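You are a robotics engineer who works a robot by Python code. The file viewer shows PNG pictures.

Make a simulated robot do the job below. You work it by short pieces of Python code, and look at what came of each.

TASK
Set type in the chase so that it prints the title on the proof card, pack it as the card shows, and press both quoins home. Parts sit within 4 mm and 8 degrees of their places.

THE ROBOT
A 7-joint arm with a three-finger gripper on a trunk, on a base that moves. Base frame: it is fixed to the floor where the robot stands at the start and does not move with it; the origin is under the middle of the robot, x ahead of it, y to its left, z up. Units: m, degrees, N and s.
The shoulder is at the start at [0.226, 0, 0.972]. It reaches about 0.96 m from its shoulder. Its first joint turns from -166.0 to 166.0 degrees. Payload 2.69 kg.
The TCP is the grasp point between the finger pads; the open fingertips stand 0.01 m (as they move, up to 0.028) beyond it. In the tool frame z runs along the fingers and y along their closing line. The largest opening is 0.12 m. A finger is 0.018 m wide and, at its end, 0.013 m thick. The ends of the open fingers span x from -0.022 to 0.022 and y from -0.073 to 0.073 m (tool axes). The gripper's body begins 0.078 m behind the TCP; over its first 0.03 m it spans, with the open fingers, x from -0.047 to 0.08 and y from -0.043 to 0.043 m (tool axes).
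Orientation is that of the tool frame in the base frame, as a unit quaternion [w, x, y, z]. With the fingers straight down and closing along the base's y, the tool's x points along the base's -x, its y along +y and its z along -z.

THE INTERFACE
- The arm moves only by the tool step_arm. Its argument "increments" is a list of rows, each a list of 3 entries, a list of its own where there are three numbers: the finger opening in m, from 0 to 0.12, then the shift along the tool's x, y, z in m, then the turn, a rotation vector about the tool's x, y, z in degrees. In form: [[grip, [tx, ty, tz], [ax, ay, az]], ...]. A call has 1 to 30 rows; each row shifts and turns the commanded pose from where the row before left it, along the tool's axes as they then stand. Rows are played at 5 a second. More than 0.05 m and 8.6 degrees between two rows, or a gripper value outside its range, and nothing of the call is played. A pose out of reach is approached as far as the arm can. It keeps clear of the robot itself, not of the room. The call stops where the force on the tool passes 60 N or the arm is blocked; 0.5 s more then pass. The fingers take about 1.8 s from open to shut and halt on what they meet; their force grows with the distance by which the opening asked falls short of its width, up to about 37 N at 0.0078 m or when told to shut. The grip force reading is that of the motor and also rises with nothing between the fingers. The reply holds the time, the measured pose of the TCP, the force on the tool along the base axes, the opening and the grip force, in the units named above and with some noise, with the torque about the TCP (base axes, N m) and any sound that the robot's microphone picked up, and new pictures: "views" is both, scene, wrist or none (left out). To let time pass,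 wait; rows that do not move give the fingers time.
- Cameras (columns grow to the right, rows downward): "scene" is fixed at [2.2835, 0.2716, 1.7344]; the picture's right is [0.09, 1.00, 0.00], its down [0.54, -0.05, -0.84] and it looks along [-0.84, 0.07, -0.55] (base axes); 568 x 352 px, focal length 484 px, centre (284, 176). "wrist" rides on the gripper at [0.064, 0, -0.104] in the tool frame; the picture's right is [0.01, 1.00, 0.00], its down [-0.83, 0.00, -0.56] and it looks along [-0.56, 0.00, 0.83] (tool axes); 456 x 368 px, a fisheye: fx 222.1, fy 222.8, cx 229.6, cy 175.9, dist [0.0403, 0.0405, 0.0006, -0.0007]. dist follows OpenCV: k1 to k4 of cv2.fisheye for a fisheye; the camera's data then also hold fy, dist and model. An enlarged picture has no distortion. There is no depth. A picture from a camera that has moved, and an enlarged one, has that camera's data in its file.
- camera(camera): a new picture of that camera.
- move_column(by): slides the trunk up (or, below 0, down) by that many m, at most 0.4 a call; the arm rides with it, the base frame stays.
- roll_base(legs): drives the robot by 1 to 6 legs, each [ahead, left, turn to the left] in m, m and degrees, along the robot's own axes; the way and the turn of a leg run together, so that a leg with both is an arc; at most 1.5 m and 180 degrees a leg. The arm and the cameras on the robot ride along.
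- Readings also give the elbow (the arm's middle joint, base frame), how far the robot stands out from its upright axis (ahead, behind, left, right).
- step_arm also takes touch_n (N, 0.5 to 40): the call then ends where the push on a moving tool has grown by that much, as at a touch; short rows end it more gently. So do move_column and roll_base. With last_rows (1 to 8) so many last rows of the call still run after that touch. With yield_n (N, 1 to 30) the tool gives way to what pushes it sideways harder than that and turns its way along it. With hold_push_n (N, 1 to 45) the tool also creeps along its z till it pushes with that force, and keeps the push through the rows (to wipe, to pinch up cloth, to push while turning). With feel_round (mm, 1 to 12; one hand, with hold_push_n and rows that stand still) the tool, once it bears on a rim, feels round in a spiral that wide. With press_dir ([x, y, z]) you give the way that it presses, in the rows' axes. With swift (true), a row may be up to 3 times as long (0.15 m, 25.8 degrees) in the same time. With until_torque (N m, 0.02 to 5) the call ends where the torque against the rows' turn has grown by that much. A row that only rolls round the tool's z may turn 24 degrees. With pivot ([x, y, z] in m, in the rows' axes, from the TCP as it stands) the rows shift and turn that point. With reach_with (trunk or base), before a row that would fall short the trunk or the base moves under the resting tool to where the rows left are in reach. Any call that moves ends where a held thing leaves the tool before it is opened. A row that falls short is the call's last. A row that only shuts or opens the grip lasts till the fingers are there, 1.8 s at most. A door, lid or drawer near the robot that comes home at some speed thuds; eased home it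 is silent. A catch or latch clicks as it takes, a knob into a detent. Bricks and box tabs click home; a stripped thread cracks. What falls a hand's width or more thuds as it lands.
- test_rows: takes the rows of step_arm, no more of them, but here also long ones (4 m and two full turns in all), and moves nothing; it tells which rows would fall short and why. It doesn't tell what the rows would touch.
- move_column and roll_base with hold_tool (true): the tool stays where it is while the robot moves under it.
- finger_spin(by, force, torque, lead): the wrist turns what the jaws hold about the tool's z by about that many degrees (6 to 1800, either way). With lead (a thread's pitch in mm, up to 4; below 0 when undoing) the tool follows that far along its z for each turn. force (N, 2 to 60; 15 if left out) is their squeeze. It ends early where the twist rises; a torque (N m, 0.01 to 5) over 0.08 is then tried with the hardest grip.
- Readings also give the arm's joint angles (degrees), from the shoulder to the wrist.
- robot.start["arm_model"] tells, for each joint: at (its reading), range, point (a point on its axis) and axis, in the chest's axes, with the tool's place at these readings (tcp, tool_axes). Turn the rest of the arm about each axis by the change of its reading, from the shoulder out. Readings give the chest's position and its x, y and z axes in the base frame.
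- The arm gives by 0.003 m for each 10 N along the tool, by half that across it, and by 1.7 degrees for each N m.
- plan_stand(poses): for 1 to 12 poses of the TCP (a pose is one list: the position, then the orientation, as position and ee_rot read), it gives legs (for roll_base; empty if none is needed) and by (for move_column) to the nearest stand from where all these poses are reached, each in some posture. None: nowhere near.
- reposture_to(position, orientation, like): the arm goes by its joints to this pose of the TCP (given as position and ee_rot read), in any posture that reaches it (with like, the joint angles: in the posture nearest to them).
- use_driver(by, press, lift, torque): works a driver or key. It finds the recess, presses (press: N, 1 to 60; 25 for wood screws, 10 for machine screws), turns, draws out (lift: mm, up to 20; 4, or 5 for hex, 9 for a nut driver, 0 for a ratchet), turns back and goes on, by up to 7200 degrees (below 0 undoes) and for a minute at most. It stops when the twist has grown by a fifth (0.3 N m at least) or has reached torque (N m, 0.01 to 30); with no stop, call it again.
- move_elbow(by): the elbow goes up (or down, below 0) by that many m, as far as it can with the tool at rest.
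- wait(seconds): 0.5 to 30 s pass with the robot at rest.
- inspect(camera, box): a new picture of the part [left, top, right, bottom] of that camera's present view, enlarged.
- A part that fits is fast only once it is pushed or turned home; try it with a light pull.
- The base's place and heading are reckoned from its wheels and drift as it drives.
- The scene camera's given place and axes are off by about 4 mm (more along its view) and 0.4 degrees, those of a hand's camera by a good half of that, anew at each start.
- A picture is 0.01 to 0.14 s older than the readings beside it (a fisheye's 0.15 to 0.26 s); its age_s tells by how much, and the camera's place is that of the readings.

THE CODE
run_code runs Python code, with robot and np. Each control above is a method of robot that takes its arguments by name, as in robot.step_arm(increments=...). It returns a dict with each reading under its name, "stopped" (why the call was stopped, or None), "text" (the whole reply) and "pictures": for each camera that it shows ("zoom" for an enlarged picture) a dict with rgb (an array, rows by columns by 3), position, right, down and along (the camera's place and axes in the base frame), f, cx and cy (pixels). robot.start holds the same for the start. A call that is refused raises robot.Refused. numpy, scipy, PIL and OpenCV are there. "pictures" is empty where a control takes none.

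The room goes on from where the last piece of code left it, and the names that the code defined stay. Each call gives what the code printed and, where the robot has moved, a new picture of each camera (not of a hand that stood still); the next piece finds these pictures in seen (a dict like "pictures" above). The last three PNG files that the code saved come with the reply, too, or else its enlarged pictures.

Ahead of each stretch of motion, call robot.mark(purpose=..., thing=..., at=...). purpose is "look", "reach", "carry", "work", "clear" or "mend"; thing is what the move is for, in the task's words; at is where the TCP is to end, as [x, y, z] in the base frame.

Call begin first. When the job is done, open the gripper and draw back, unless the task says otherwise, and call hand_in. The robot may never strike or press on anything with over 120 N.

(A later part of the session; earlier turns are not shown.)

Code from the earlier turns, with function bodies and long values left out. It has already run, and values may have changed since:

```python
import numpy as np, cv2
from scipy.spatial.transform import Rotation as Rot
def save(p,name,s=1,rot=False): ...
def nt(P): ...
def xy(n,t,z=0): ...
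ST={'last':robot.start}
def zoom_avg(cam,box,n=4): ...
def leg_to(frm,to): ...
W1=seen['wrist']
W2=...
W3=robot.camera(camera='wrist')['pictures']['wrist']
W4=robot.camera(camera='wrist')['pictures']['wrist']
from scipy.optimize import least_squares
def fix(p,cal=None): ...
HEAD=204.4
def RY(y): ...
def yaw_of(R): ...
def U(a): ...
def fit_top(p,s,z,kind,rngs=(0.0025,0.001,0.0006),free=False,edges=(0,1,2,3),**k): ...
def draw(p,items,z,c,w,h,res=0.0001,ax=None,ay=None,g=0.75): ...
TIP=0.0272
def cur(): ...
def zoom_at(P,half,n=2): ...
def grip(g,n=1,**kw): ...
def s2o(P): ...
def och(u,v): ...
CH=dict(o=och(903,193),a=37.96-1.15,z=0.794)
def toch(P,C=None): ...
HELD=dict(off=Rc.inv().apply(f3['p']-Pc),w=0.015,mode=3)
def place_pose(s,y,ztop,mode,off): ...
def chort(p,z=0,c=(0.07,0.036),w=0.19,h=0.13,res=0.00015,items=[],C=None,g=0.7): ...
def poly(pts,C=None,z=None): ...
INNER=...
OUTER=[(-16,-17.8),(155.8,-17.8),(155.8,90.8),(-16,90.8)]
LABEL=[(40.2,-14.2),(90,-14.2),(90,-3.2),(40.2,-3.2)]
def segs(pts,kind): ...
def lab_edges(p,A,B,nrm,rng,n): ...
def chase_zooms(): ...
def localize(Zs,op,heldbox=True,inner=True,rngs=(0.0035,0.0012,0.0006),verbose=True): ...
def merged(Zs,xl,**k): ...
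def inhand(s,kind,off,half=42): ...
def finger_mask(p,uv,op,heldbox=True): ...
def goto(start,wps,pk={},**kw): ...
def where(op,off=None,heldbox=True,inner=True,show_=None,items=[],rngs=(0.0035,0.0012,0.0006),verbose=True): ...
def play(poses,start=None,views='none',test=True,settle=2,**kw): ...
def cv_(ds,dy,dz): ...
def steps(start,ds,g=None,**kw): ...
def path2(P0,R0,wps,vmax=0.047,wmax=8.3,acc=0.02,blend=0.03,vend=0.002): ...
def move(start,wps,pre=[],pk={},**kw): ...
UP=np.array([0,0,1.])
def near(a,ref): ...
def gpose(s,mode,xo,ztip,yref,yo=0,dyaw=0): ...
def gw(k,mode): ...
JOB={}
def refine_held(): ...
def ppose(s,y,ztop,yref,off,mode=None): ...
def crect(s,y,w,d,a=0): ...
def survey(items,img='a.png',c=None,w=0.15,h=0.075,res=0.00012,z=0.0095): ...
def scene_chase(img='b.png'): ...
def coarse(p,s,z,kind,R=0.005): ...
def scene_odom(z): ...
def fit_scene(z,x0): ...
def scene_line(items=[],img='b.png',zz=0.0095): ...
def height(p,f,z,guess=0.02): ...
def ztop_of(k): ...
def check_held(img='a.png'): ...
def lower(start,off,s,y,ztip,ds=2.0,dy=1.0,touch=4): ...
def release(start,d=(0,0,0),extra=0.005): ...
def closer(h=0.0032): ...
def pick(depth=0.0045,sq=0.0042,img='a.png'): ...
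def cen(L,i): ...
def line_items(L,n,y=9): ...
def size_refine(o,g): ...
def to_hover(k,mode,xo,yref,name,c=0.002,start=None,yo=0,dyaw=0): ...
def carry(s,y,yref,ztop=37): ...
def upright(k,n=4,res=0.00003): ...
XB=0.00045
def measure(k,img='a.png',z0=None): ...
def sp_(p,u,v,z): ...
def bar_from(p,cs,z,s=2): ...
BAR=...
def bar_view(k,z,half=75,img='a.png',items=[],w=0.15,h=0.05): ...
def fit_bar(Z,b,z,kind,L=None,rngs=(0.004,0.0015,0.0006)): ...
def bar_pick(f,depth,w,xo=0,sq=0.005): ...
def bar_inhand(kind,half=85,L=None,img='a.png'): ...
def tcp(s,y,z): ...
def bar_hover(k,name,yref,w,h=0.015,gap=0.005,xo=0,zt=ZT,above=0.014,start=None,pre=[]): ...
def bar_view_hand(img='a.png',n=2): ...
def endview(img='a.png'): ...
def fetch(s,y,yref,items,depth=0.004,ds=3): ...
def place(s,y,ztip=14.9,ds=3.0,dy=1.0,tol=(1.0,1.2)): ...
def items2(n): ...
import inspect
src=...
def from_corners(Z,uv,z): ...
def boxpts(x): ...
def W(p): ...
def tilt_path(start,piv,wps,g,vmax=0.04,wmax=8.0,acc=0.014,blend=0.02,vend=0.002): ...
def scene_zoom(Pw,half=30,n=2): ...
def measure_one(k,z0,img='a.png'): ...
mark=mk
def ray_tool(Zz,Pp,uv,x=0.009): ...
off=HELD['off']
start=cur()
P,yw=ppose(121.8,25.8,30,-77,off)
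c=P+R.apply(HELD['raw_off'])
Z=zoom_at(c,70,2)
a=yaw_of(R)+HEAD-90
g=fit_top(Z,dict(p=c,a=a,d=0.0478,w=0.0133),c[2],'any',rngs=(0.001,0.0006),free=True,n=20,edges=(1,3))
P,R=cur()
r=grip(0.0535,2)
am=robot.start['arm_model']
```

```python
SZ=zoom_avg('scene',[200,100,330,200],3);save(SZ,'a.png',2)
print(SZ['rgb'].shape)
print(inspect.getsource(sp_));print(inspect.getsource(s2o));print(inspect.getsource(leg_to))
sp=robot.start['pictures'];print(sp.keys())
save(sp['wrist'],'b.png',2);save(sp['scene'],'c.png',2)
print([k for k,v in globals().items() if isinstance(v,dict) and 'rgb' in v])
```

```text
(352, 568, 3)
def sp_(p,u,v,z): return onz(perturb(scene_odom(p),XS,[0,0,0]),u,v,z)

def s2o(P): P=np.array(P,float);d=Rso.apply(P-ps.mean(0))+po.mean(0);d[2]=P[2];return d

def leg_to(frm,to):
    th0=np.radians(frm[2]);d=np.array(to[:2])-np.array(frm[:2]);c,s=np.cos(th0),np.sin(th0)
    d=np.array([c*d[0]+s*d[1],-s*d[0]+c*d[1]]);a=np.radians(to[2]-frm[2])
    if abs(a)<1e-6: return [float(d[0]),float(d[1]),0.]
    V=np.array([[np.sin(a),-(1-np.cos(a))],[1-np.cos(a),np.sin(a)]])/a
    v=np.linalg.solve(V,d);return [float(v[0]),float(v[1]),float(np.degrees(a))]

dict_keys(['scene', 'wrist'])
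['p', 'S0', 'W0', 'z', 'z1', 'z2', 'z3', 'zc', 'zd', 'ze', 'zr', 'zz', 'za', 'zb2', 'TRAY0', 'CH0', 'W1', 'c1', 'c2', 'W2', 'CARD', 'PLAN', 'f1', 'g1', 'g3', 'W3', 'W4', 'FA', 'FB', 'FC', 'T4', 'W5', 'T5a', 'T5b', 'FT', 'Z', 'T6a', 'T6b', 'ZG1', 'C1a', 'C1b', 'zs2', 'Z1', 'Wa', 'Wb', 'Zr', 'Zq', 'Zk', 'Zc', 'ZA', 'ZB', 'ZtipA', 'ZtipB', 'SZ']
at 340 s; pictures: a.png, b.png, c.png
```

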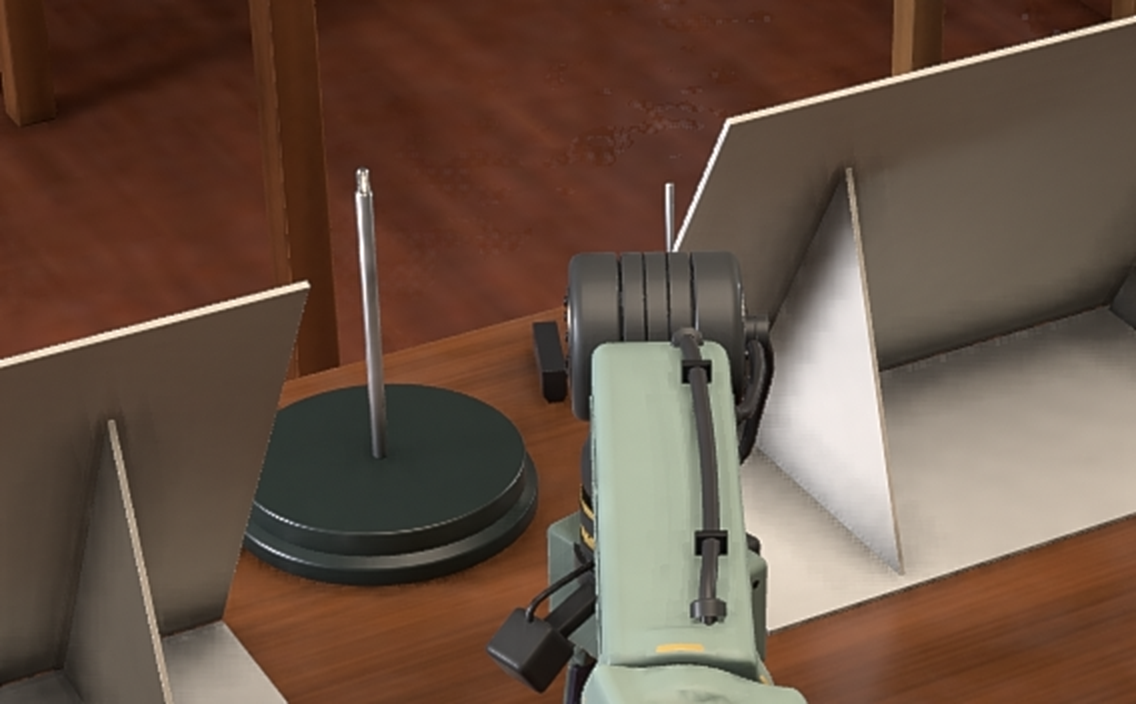

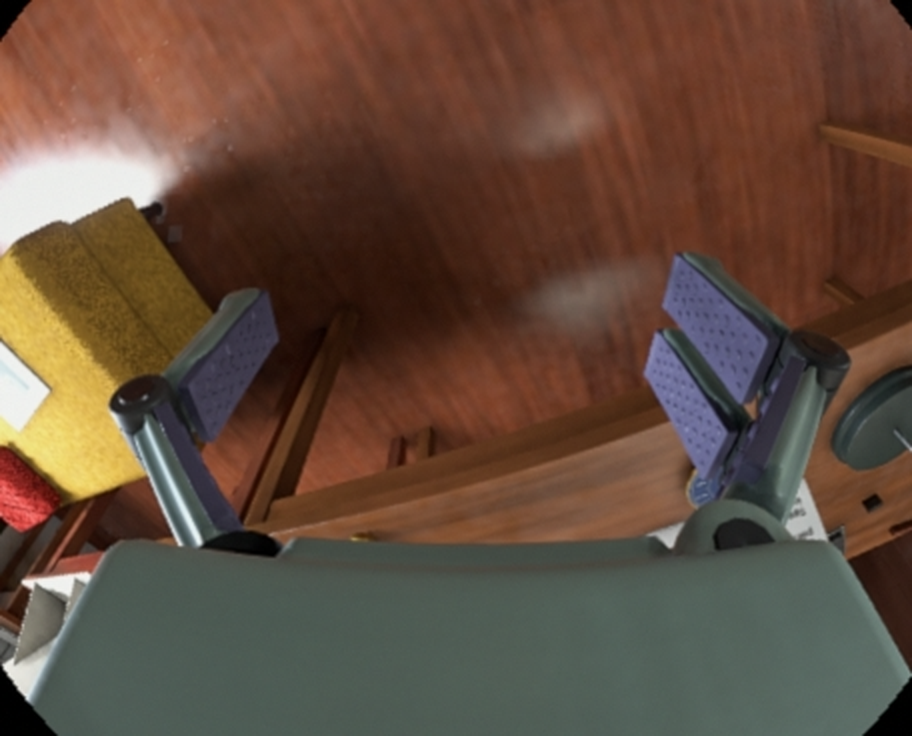

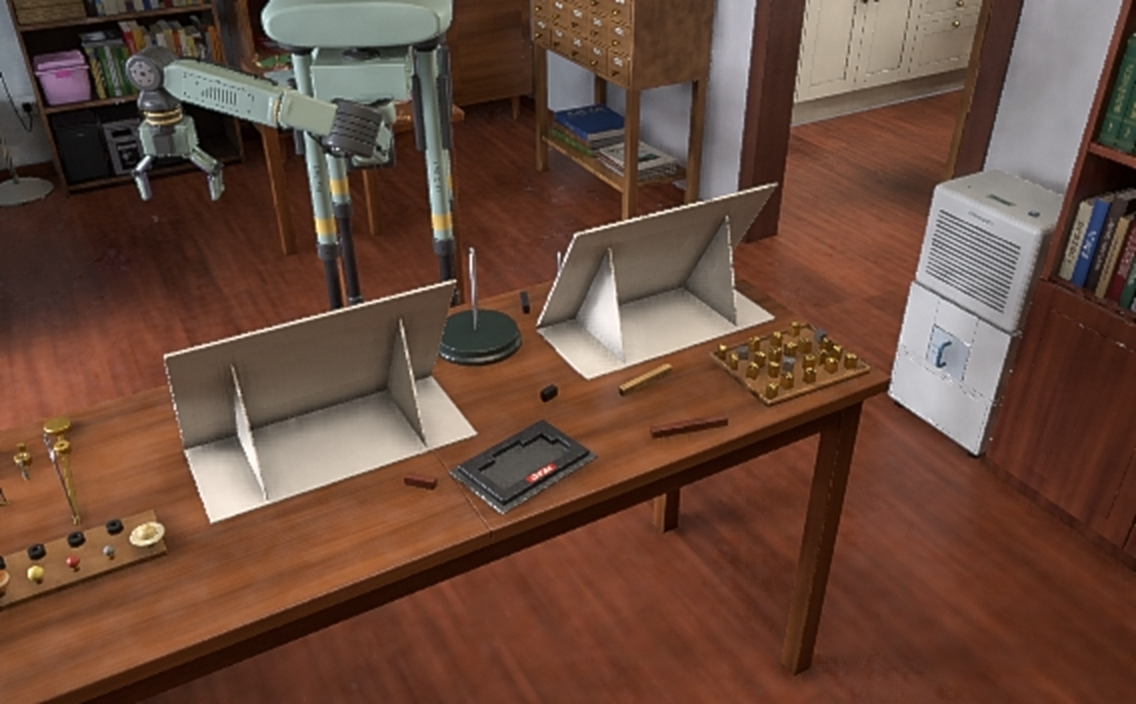

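```python
for nm,(u,v,z) in dict(q_tl=(533,324,.80),q_tr=(555,321,.80),q_br=(565,370,.80),q_bl=(543,373,.80),card_top=(728,120,1.035),proof_top=(308,285,1.035),proof_bot=(222,621,.782),post_bot=(379,458,.805),post_top=(363,170,.97),rod_top=(670,185,.89),base_r=(537,485,.79)).items():
    print(nm,nt(sp_(SZ,u/2,v/2,z)).round(3))
S=sp['scene']
for nm,(u,v,z) in dict(card_bl=(538,328,.782),card_base_r=(588,378,.782),card_top=(574,235,1.035),card_top2=(775,185,1.035),edge1=(890,383,.78),edge2=(492,534,.78),edge3=(100,670,.78),near_edge=(545,284,.78),qs=(548,390,.8)).items():
    print(nm,nt(sp_(S,u/2,v/2,z)).round(3))
save(np.vstack([np.hstack([W1['rgb'],W2['rgb']]),np.hstack([W3['rgb'],W4['rgb']])]).astype(np.uint8),'a.png',1.7)
print(nt(np.array([1.5861,0.8266,0])),nt(np.array([1.468, 0.7801, 0.9715])))
```

```text
q_tl [0.724 0.066 0.8  ]
q_tr [0.727 0.079 0.8  ]
q_br [0.778 0.058 0.8  ]
q_bl [0.775 0.046 0.8  ]
card_top [0.97  0.046 1.035]
proof_top [ 1.015 -0.191  1.035]
proof_bot [ 0.881 -0.193  0.782]
post_bot [ 0.816 -0.074  0.805]
post_top [ 0.812 -0.071  0.97 ]
rod_top [0.768 0.13  0.89 ]
base_r [ 0.86  -0.004  0.79 ]
card_bl [0.834 0.045 0.782]
card_base_r [1.024 0.04  0.782]
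card_top [0.971 0.042 1.035]
card_top2 [0.981 0.462 1.035]
edge1 [1.3   0.485 0.78 ]
edge2 [ 1.284 -0.278  0.78 ]
edge3 [ 1.253 -0.792  0.78 ]
near_edge [0.689 0.142 0.78 ]
qs [ 1.043 -0.05   0.8  ]
[1.78590748 0.09754618 0.        ] [1.65914638 0.10398702 0.9715    ]
at 340 s; pictures: a.png
```

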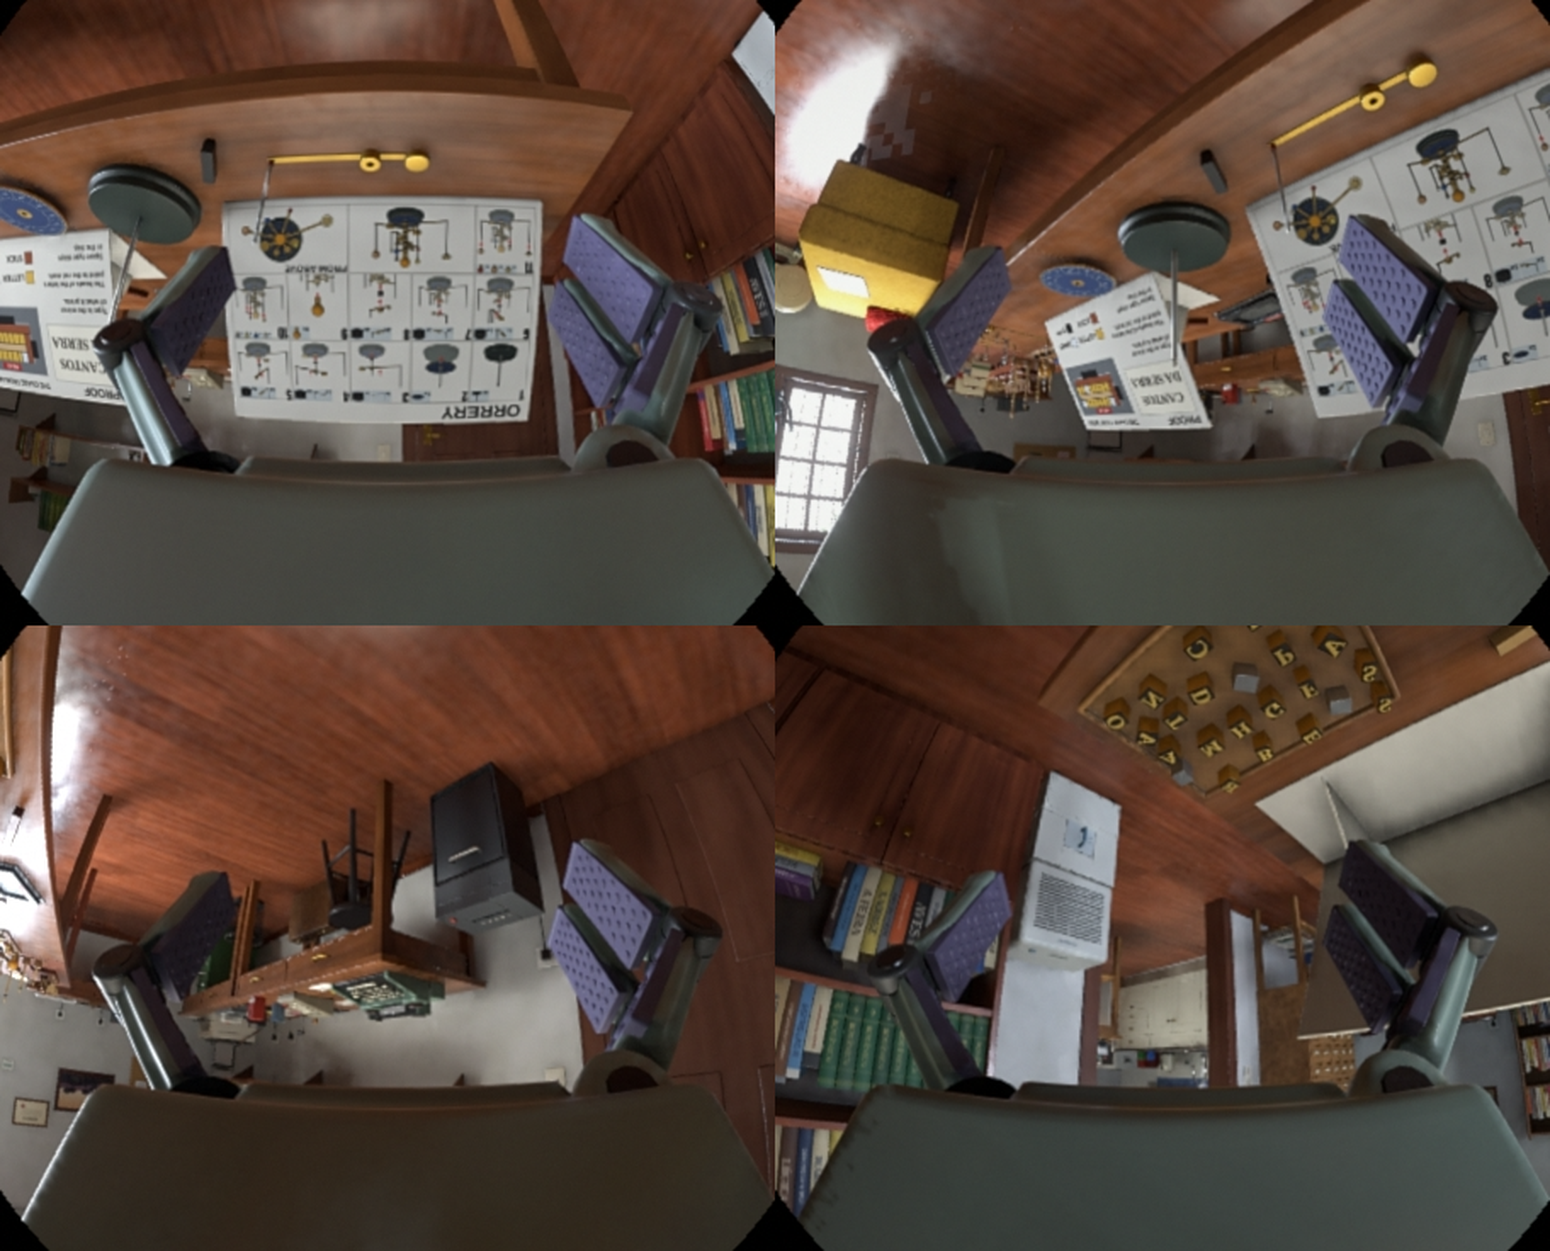

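```python
QL=dict(p=xy(0.751,0.062,0.80),a=24.4-21.9,d=0.055,w=0.0135);BAR['q_foot']=QL
mark('reach','long quoin',QL['p']+0.022*UP)
start=cur();p0=start[0]
r=move(start,[(np.r_[p0[:2],0.895],ST['yaw'],0.0535),(xy(1.16,-0.035,1.0),-22,0.0225)],pk=dict(blend=0.025,acc=0.018),settle=0)
r=robot.move_column(by=0.06);print(nt(np.array(r['position'])),nt(np.array(r['elbow'])),r['stopped'])
r=robot.roll_base(legs=[[0.15,0.04,0]]);print(r['text'])
print(nt(np.array(r['position'])),nt(np.array(r['elbow'])))
```

```text
t343.1 stop None ntz [ 1.1593 -0.0357  1.0007] yaw -22.02 F [-0.8, 0.7, -0.6] open 0.0223 gf 0.0 []
    q [-80.4, 114.5, 67.5, 103.5, -119.9, -103.9, -11.4] elb [ 1.46 -0.21  1.13] rows 13
[ 1.15789964 -0.03781057  1.0607    ] [ 1.46724456 -0.20262275  1.1905    ] None
time_s: 346.1
position: [0.9467, 0.3481, 1.0604]
ee_rot: [0.0, 1.0, 0.019, 0.0]
wrist_force: [0.1, 0.2, 0.3]
ft_torque: [-0.01, 0.0, -0.03]
opening: 0.0223
grasp_force: 0.2
joint angles: [-80.4, 114.6, 67.6, 103.4, -120.0, -103.8, -11.2]
elbow: [1.2932, 0.324, 1.1923]
trunk travel left (down, up): [-0.607, 0.006]
robot x, y, heading: [1.4609, 0.7347, -157.0]
stands out: [0.672, 0.306, 0.387, 0.306]
chest position: [1.3433, 0.6841, 1.0292]
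chest axes: [[-0.9224, -0.3862, -0.0002], [0.3862, -0.9224, 0.0], [-0.0002, -0.0001, 1.0]]
[ 1.00594587 -0.07407698  1.0604    ] [ 1.31154195 -0.23916514  1.1923    ]
at 346 s; pictures: scene, wrist
```

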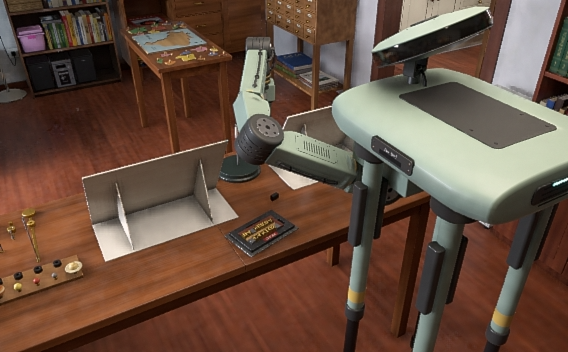

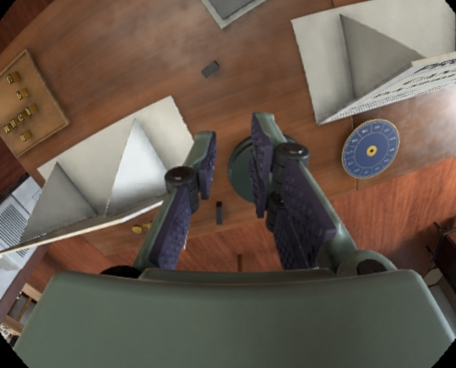

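```python
ZL=fix(zoom_avg('wrist',[189,182,249,242],2));ZS_=fix(zoom_avg('wrist',[180,40,240,100],2))
save(np.hstack([draw(ZL,[QL],0.80,QL['p'],0.1,0.1,0.00015,g=0.6),draw(ZS_,[BAR['q_side']],0.80,BAR['q_side']['p'],0.1,0.1,0.00015,g=0.6)]),'a.png')
AP=np.array(am['point']);AX=np.array(am['axis']);AT=np.array(am['at'])
def fk(q,chest,axes):
    Rc=Rot.identity();t=np.zeros(3);pts=[]
    for i in range(7):
        p=Rc.apply(AP[i])+t;pts.append(p);Ri=Rot.from_rotvec(Rc.apply(AX[i]/np.linalg.norm(AX[i]))*np.radians(q[i]-AT[i]))
        t=Ri.apply(t-p)+p;Rc=Ri*Rc
    pts.append(Rc.apply(am['tcp'])+t);M=np.array(axes).T
    return np.array(pts)@M.T+np.array(chest),Rot.from_matrix(M)*Rc*Rot.from_matrix(np.array(am['tool_axes']).T)
RD=r
pts,Rf=fk(r['joint angles'],r['chest position'],r['chest axes']);print(np.array([nt(p) for p in pts]).round(3),yaw_of(Rf))
def segd(a,b,c,d):
    A=a+np.linspace(0,1,60)[:,None]*(b-a);C=c+np.linspace(0,1,80)[:,None]*(d-c);return np.linalg.norm(A[:,None]-C[None],axis=2).min()
OB=[(xy(0.97,0.043,1.035),xy(0.98,0.46,1.035)),(xy(0.97,0.043,1.035),xy(0.834,0.043,0.782)),(xy(1.015,-0.191,1.035),xy(1.0,-0.6,1.035)),(xy(0.815,-0.073,0.8),xy(0.815,-0.073,0.97))]
def clear(pts): return [round(min(segd(pts[1],pts[3],*o),segd(pts[3],pts[4],*o),segd(pts[4],pts[5],*o)),3) for o in OB]
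def ikstep(q,P,R,rd):
    f=lambda x:np.r_[(fk(x,rd['chest position'],rd['chest axes'])[0][-1]-P)*1e3,(fk(x,rd['chest position'],rd['chest axes'])[1]*R.inv()).as_rotvec()*300,(x-q)*0.05]
    return least_squares(f,q).x
q=np.array(r['joint angles'])
for w in [(0.95,-0.04,1.06),(0.88,0.0,1.05),(0.81,0.035,1.03),(0.751,0.062,0.99),(0.751,0.062,0.93),(0.751,0.062,0.88),(0.751,0.062,0.822)]:
    q=ikstep(q,xy(*w),RY(-22),RD);pts,_=fk(q,RD['chest position'],RD['chest axes']);print(w,q.round(0),nt(pts[3]).round(3),clear(pts))
```

```text
[[ 1.406  0.071  1.129]
 [ 1.406  0.071  1.029]
 [ 1.387 -0.025  1.074]
 [ 1.311 -0.238  1.191]
 [ 1.204 -0.204  1.236]
 [ 1.006 -0.074  1.295]
 [ 1.006 -0.074  1.225]
 [ 1.006 -0.073  1.06 ]] -22.172207987468482
Traceback (most recent call last):
  File "code125", line 22, in <module>
    q=ikstep(q,xy(*w),RY(-22),RD);pts,_=fk(q,RD['chest position'],RD['chest axes']);print(w,q.round(0),nt(pts[3]).round(3),clear(pts))
                      ~~^^^^^
  File "code20", line 3, in RY
    def RY(y): return Rdown(HEAD+y)
                      ~~~~~^^^^^^^^
  File "code6", line 8, in Rdown
    return Rot.from_euler('z',yaw,degrees=True)*Rot.from_euler('y',-tilt,degrees=True)*RD
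           ~~~~~~~~~~~~~~~~~~~~~~~~~~~~~~~~~~~~~~~~~~~~~~~~~~~~~~~~~~~~~~~~~~~~~~~~~~~^~~
TypeError: Argument 'other' has incorrect type (expected scipy.spatial.transform._rotation.Rotation, got dict)
at 346 s; pictures: a.png
```

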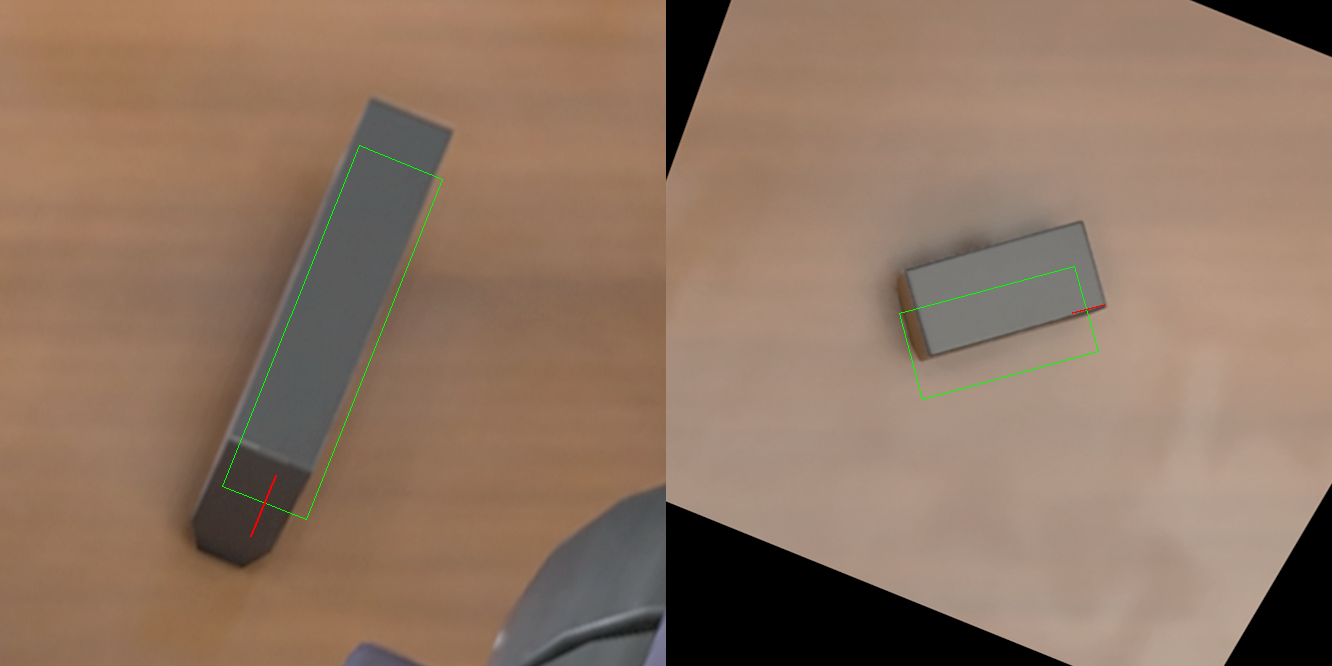

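```python
RDG=RD;RD=Rot.from_euler('y',180,degrees=True)
P,R=cur();print('check',np.degrees((RY(yaw_of(R)).inv()*R).magnitude()),yaw_of(R))
import types,dis
used={}
def gl(code):
    for ins in dis.get_instructions(code):
        if ins.opname=='LOAD_GLOBAL': yield ins.argval
    for c_ in code.co_consts:
        if isinstance(c_,types.CodeType): yield from gl(c_)
for n_,v_ in list(globals().items()):
    if isinstance(v_,types.FunctionType) and v_.__globals__ is globals():
        for u_ in gl(v_.__code__):
            if u_ in globals() and not isinstance(globals()[u_],(types.FunctionType,types.ModuleType)): used.setdefault(u_,set()).add(n_)
print({k_:sorted(v_)[:3] for k_,v_ in used.items()})
dr=xy(-0.007,0.0012,0)
fl=fit_bar(ZL,dict(QL,p=QL['p']+dr),0.80,'any',rngs=(0.0015,0.001,0.0006));fs=fit_bar(ZS_,dict(BAR['q_side'],p=BAR['q_side']['p']+dr),0.80,'any',rngs=(0.0015,0.001,0.0006))
print(nt(fs['p']-BAR['q_side']['p']))
OB=[(a_+dr,b_+dr) for a_,b_ in OB]
q=np.array(RDG['joint angles'])
for w in [(0.95,-0.04,1.06),(0.88,0.0,1.05),(0.81,0.035,1.03),(0.744,0.063,0.99),(0.744,0.063,0.93),(0.744,0.063,0.88),(0.744,0.063,0.822)]:
    q=ikstep(q,xy(*w),RY(-22),RDG);pts,_=fk(q,RDG['chest position'],RDG['chest axes']);print(w,q.round(0),nt(pts[3]).round(3),clear(pts))
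```

```text
check 0.10591575236118712 -22.186047371610755
{'Nn': ['draw', 'hd', 'nt'], 'Tt': ['draw', 'hd', 'nt'], 'Rot': ['Rdown', 'boxpts', 'camR'], 'RD': ['Rdown'], 'ST': ['bar_hover', 'bar_pick', 'carry'], 'robot': ['carry', 'grip', 'mark'], 'AP': ['fk'], 'AX': ['fk'], 'AT': ['fk'], 'am': ['fk'], 'RM0': ['model', 'toolpose'], 'obs': ['res'], 'TM0': ['toolpose'], 'CAL': ['finger_mask', 'fix', 'refine_held'], 'camxy': ['o2w'], 'ZS': ['measure', 'o2w', 'oo'], 'OB': ['clear'], 'SORT': ['bestx', 'gw', 'measure'], 'HEAD': ['RY', 'bar_hover', 'bar_inhand'], 'LOG': ['play'], 'c0': ['oo'], 'TIP': ['bar_hover', 'bar_pick', 'gpose'], 'ks': ['bres'], 'F5': ['bres'], 'F6': ['bres'], 'Rso': ['s2o', 'scene_odom'], 'ps': ['s2o'], 'po': ['s2o'], 'cc': ['och'], 'ex': ['och'], 'ey': ['och'], 'S0': ['och'], 'CH': ['W', 'chort', 'chp'], 'OUTER': ['chase_zooms', 'fit_scene', 'localize'], 'LABEL': ['fit_scene', 'localize'], 'INNER': ['endview', 'fit_scene', 'localize'], 'SKIP': ['localize'], 'JOB': ['bar_hover', 'bar_pick', 'carry'], 'UP': ['bar_hover', 'bar_pick', 'carry'], 'ZT': ['carry', 'to_hover'], 'GONE': ['measure', 'pick'], 'HELD': ['bar_inhand', 'bar_pick', 'bar_view_hand'], 'SCN': ['carry'], 'XS': ['scene_line', 'sp_'], 'INN': ['fetch', 'place'], 'XB': ['fetch'], 'BAR': ['bar_hover', 'bar_view'], 'ZTAB': ['bar_hover'], 'BASE': ['items2'], 'L2': ['items2']}
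bar [0.7436 0.0629 0.8   ] a 1.53 d 55.67 w 14.08 [20, 20, 20, 18] 0.06
bar [ 1.0367 -0.0472  0.8   ] a 130.22 d 27.44 w 13.56 [20, 20, 20, 20] 0.02
[-0.00645137  0.00129282  0.        ]
(0.95, -0.04, 1.06) [ -69.  116.   73.   95. -118. -103.  -13.] [ 1.253 -0.211  1.197] [np.float64(0.273), np.float64(0.273), np.float64(0.241), np.float64(0.356)]
(0.88, 0.0, 1.05) [ -55.  115.   79.   82. -114. -103.  -12.] [ 1.186 -0.167  1.19 ] [np.float64(0.248), np.float64(0.248), np.float64(0.214), np.float64(0.327)]
(0.81, 0.035, 1.03) [ -41.  113.   85.   66. -110. -103.   -8.] [ 1.128 -0.11   1.173] [np.float64(0.213), np.float64(0.213), np.float64(0.192), np.float64(0.291)]
(0.744, 0.063, 0.99) [ -26.  108.   91.   46. -104. -102.   -0.] [ 1.081 -0.04   1.143] [np.float64(0.155), np.float64(0.155), np.float64(0.197), np.float64(0.248)]
(0.744, 0.063, 0.93) [ -29.  104.   92.   53. -103.  -97.   -4.] [ 1.08  -0.06   1.116] [np.float64(0.131), np.float64(0.131), np.float64(0.165), np.float64(0.204)]
(0.744, 0.063, 0.88) [ -31.  101.   94.   56. -101.  -92.   -5.] [ 1.079 -0.07   1.093] [np.float64(0.11), np.float64(0.11), np.float64(0.145), np.float64(0.167)]
(0.744, 0.063, 0.822) [-31.  96.  96.  58. -99. -88.  -6.] [ 1.078 -0.076  1.065] [np.float64(0.092), np.float64(0.092), np.float64(0.129), np.float64(0.128)]
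at 346 s; pictures: none, as the robot has not moved
```

```python
dr=xy(-0.0065,0.0013,0);CH['o']=CH['o']+dr;BAR['q_side']=dict(fs);BAR['q_foot']=QL=dict(fl)
y=near(fl['a']-HEAD+180,-22);op=0.0225;print(y)
JOB.clear();JOB.update(k='q_foot',name='long quoin',yref=y,op=op,xo=0,h=0.02)
mark('reach','long quoin',fl['p']+0.022*UP)
start=cur();Pq=fl['p']
r=move(start,[(xy(0.87,0.0,1.055),y,op),(np.r_[Pq[:2],1.0],y,op),(np.r_[Pq[:2],0.865],y,op)],pk=dict(blend=0.04,acc=0.016))
pts,_=fk(r['joint angles'],r['chest position'],r['chest axes']);print(clear(pts))
Z=zoom_at(Pq,70,3);f=fit_bar(Z,QL,0.80,'any',rngs=(0.003,0.0012,0.0006))
save(draw(Z,[f],f['p'][2],f['p'],0.1,0.06,0.00008,ax=U(f['a']),ay=-U(f['a']+90),g=0.6),'a.png')
q=ikstep(np.array(r['joint angles']),Pq+0.022*UP,RY(y),r);print(q.round(0),clear(fk(q,r['chest position'],r['chest axes'])[0]))
save(zoom_avg('scene',[200,70,360,200],2),'b.png',2)
```

```text
-22.874244838892736
t349.6 stop None ntz [0.7424 0.0627 0.8649] yaw -22.63 F [0.5, 0.8, 0.2] open 0.0223 gf 0.1 ['mean force: [0.12, 0.04, 0.16]']
    q [-31.1, 99.6, 95.3, 57.0, -101.0, -90.9, -4.6] elb [ 1.08 -0.07  1.09] rows 17
[np.float64(0.105), np.float64(0.105), np.float64(0.14), np.float64(0.156)]
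bar [0.7425 0.0637 0.8   ] a 1.84 d 55.53 w 13.70 [20, 20, 20, 20] 0.06
[-31.  97.  97.  58. -99. -88.  -5.] [np.float64(0.092), np.float64(0.092), np.float64(0.131), np.float64(0.128)]
at 350 s; pictures: scene, wrist, a.png, b.png
```

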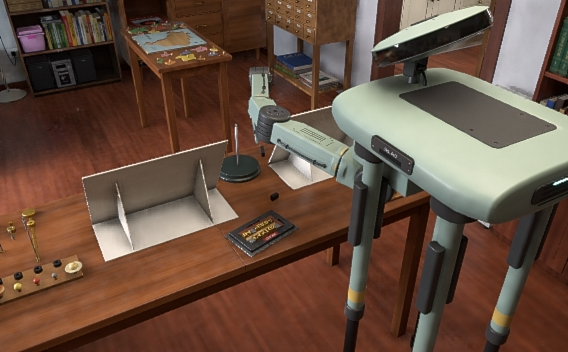

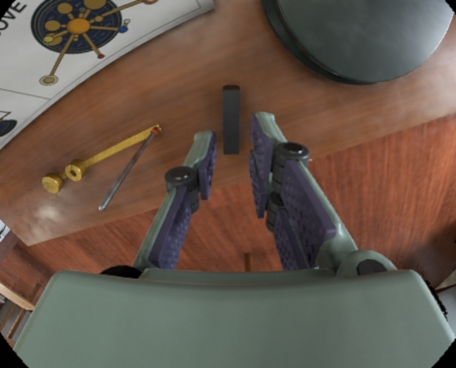

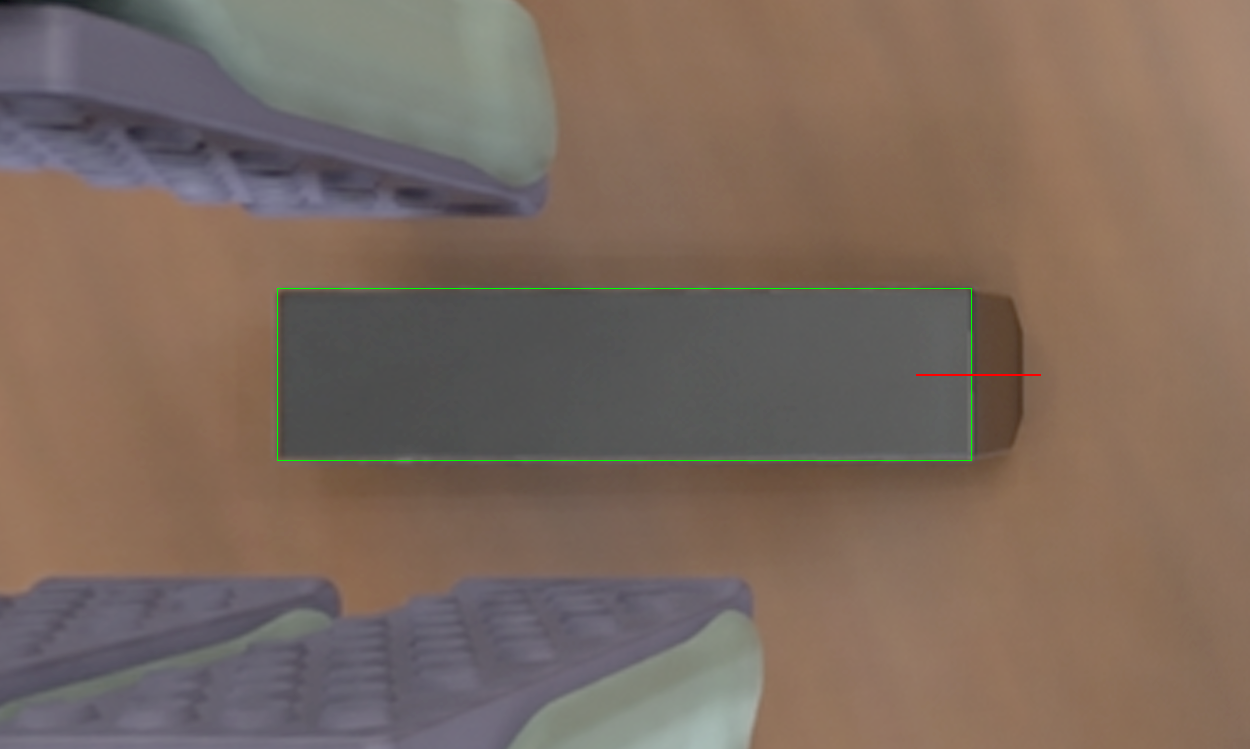

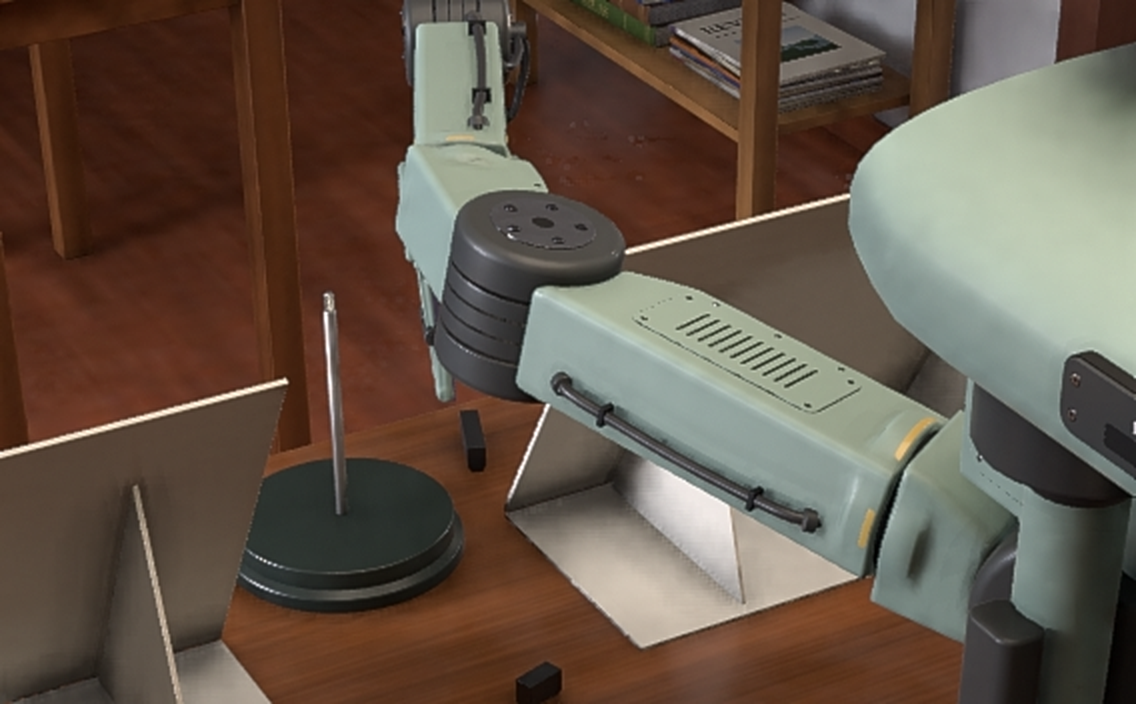

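```python
start=cur();y=near(f['a']-HEAD+180,-22);R=RY(y);depth=0.0043
P=f['p']+(TIP-depth)*UP;d=start[0]-P;mark('reach','long quoin',P)
poses=[(P+np.r_[d[:2]*a_,d[2]*b_],R,op) for a_,b_ in((0.6,0.92),(0.2,0.8),(0,0.68),(0,0.56),(0,0.44),(0,0.32),(0,0.2),(0,0.1),(0,0.025),(0,0))]
r=play(poses,start=start,settle=1,touch_n=4);ST['yaw']=y
if not r['stopped']:
    r=grip(0.009,2)
    HELD.clear();HELD.update(k='q_foot',g=0.009,open=r['opening'],off=np.array([0,0,TIP-depth]),d=0.0557,w=0.0137)
    o,da=bar_inhand('any',half=75)
```

```text
t352.0 stop None ntz [0.7437 0.0641 0.8222] yaw -22.63 F [-0.2, 0.2, 0.5] open 0.0223 gf 0.0 []
    q [-31.5, 96.0, 96.0, 58.4, -98.3, -88.1, -5.5] elb [ 1.08 -0.08  1.06] rows 11
t353.2 stop None F [-0.1, 0.3, -0.1] T [-0.02, 0.01, 0.01] open 0.0141 gf 22.3 []
bar [0.7435 0.0639 0.7994] a 181.83 d 55.29 w 13.78 [20, 20, 20, 18] 0.06
   in hand [-0.13  0.11 22.9 ] da 0.05
at 353 s; pictures: scene, wrist, a.png
```

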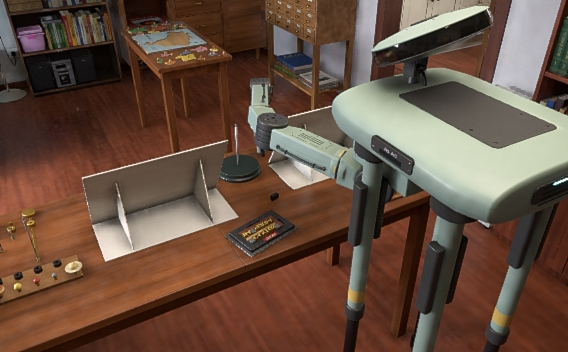

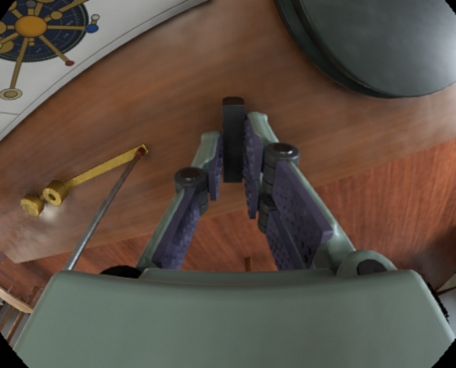

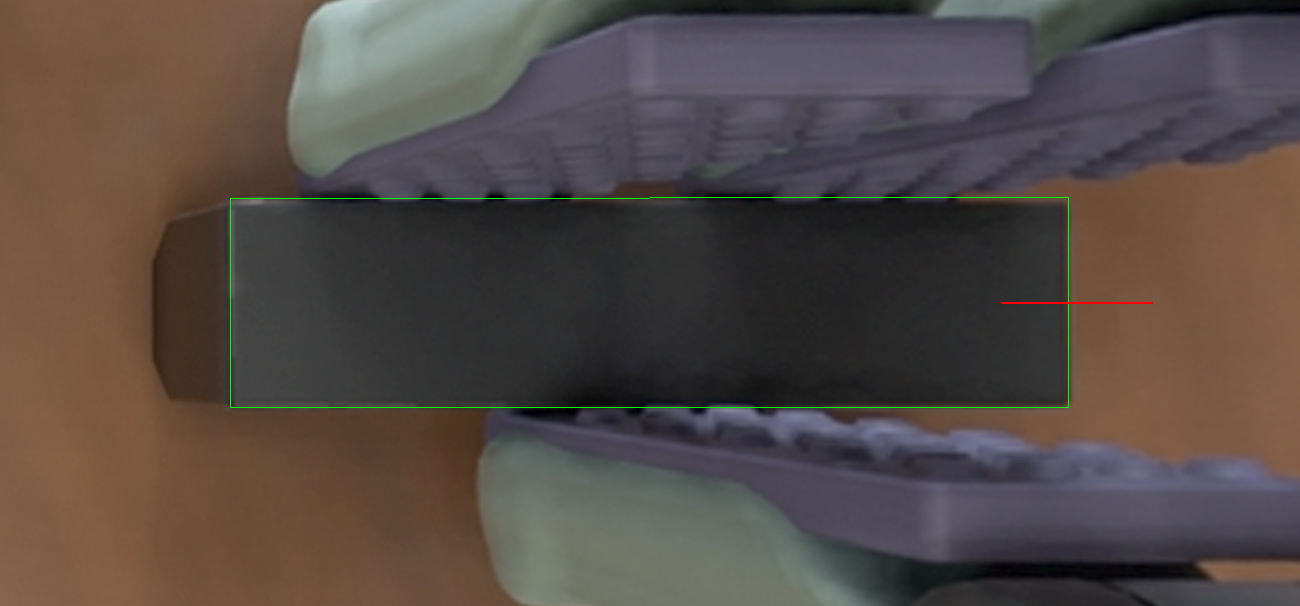

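```python
HELD.update(mode=2,raw_off=o,off=np.array([o[0]+XB,0,0.0231]));off=HELD['off'];g_=HELD['g']
start=cur();P,yw=ppose(65.1,71.0,33,-77,off);mark('carry','long quoin',P-0.022*UP)
r=move(start,[(np.r_[start[0][:2],1.01],ST['yaw'],g_),(xy(0.87,0.0,1.06),-26,g_),(xy(1.03,-0.075,1.05),-45,g_),(np.r_[P[:2],0.94],yw,g_),(P,yw,g_)],pk=dict(blend=0.045,acc=0.016))
HB=([-.031,-.009,.018],[.031,.009,.046])
where(HELD['open'],off,heldbox=HB,inner=(1,2,3,4,5,7,8,9),verbose=2)
save(merged(ST['Zs'],ST['xl'],z=0.0,c=(0.066,0.04),w=0.2,h=0.14,res=0.00014,items=[poly(INNER),poly(OUTER),poly(LABEL)]),'b.png')
o2,da=bar_inhand('any',half=75)
```

```text
t358.1 stop None ntz [ 1.1359 -0.178   0.853 ] yaw -77.67 F [0.1, -1.1, -1.3] open 0.0141 gf 23.2 ['mean force: [-0.24, 0.02, -1.26]']
    q [-109.6, 94.9, 82.5, 128.9, -98.6, -92.6, 56.1] elb [ 1.48 -0.28  1.06] rows 24
loc: tcp corr [ 3.23 -2.94 -4.49] rot [ 0.07  0.51 -0.16] n 36 mad 0.06 {4: (4, -0.1), 0: (4, 0.07), 1: (3, 0.09), 6: (16, 0.02), 5: (9, -0.06)}
   tcp in chase [68.68 68.13 52.73] yaw 179.77 tilt [-0.68  0.2 ] held top [68.59 68.3  29.63]
bar [ 1.1359 -0.1777  0.8299] a 126.91 d 55.49 w 13.51 [20, 18, 20, 20] 0.11
   in hand [-0.27 -0.08 23.1 ] da 0.18
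at 358 s; pictures: scene, wrist, b.png, a.png
```

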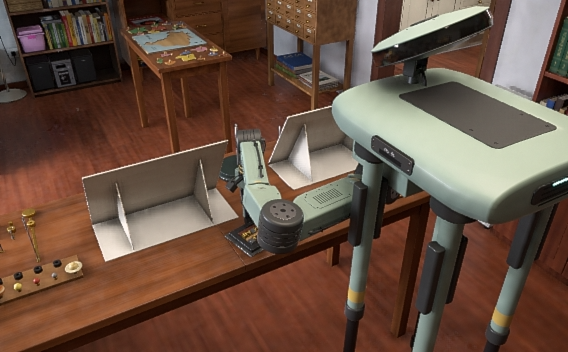

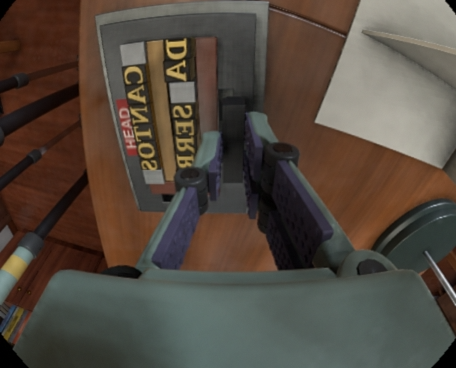

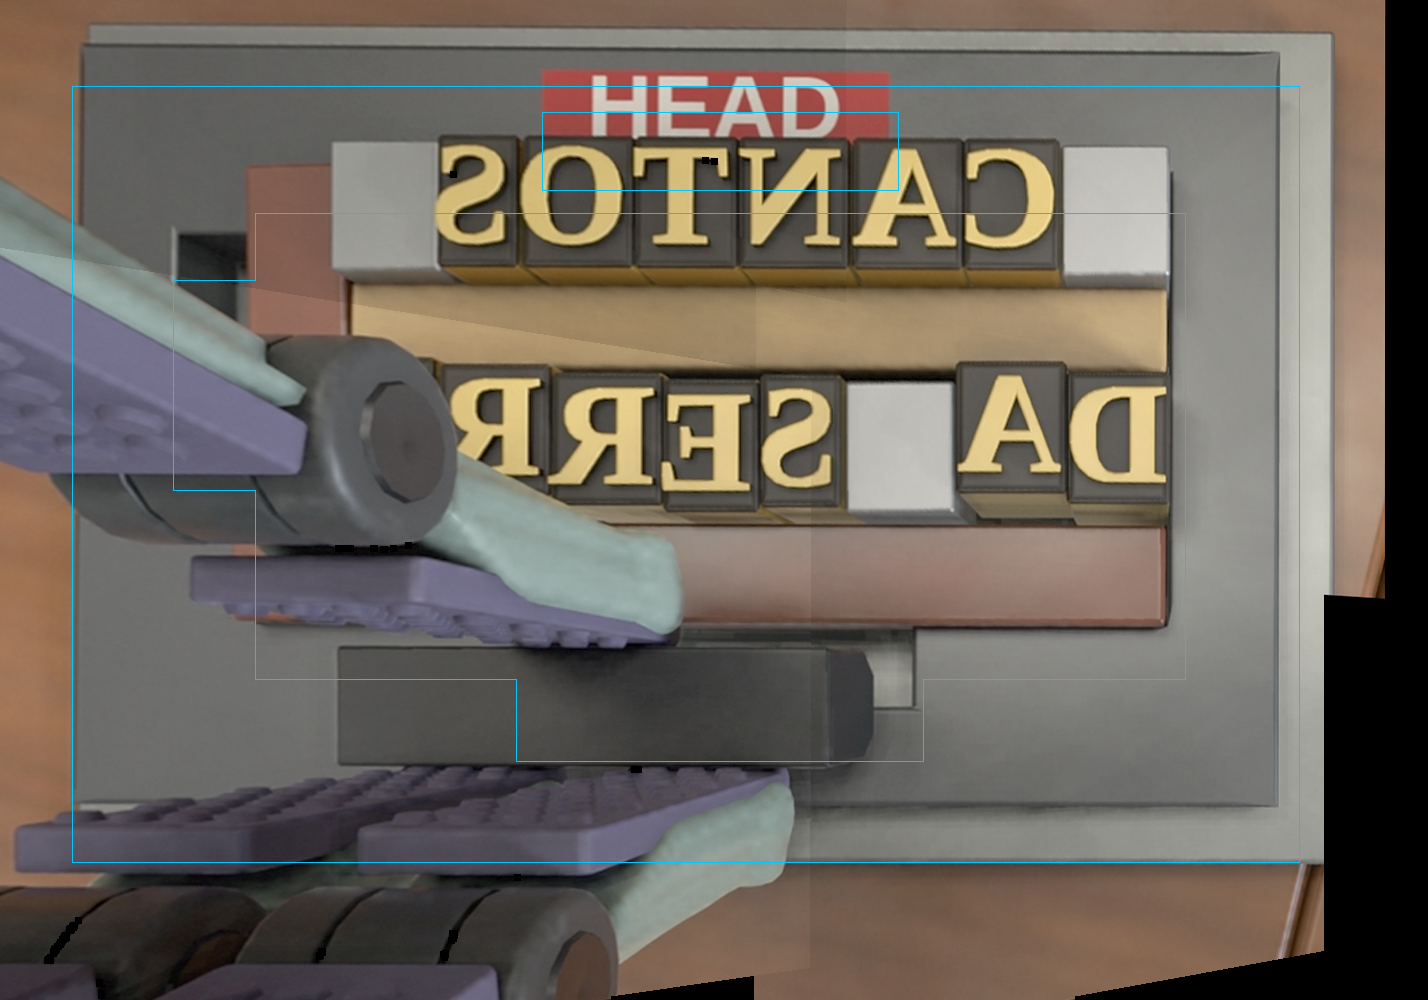

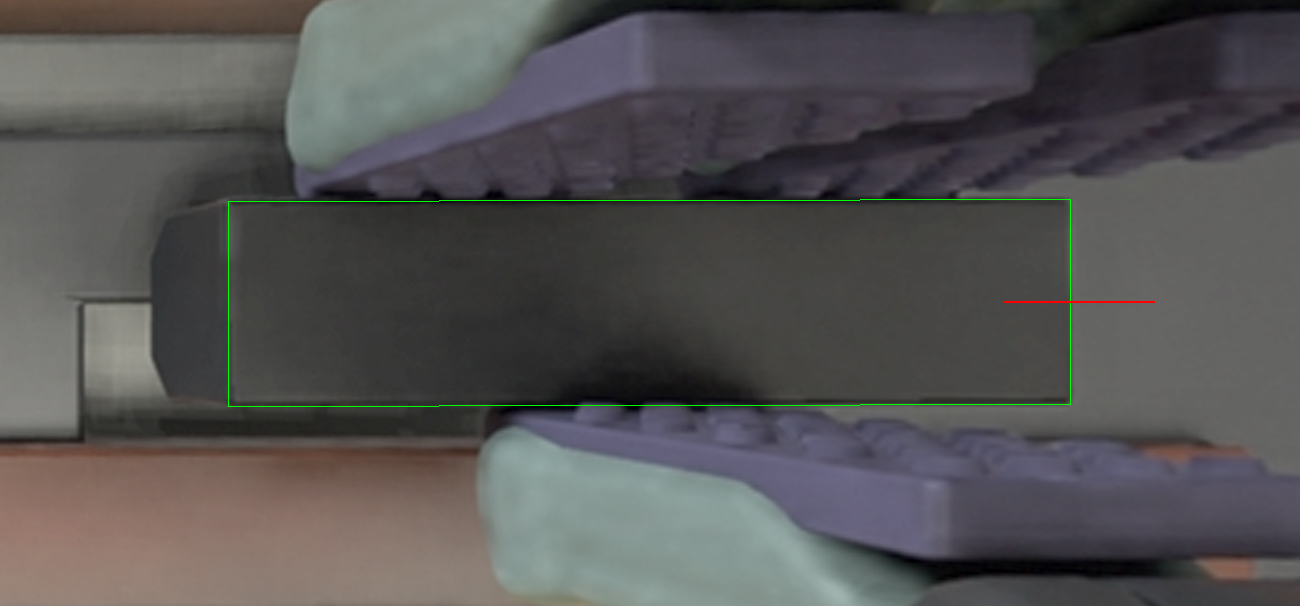

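```python
CH['o']=CH['o']+cv_(0,-4.3,0)
exec(src.replace("or si in SKIP","or (si in SKIP and it<2) or si in NEVER"));SKIP=();NEVER=(2,)
where(HELD['open'],off,heldbox=HB,inner=(1,2,3,4,5,7,8,9),verbose=2)
save(merged(ST['Zs'],ST['xl'],z=0.0,c=(0.066,0.04),w=0.2,h=0.14,res=0.00014,items=[poly(INNER),poly(OUTER),poly(LABEL)]),'b.png')
```

```text
loc: tcp corr [ 1.23  1.34 -1.21] rot [ 0.02 -0.25 -0.04] n 164 mad 0.07 {0: (24, 0.18), 3: (9, -0.06), 4: (43, -0.07), 7: (52, 0.01), 1: (9, 0.02), 6: (14, -0.2), 15: (4, 0.01), 5: (9, -0.0)}
   tcp in chase [66.68 76.71 56.01] yaw 179.88 tilt [0.08 0.14] held top [66.39 76.65 32.91]
at 358 s; pictures: b.png
```

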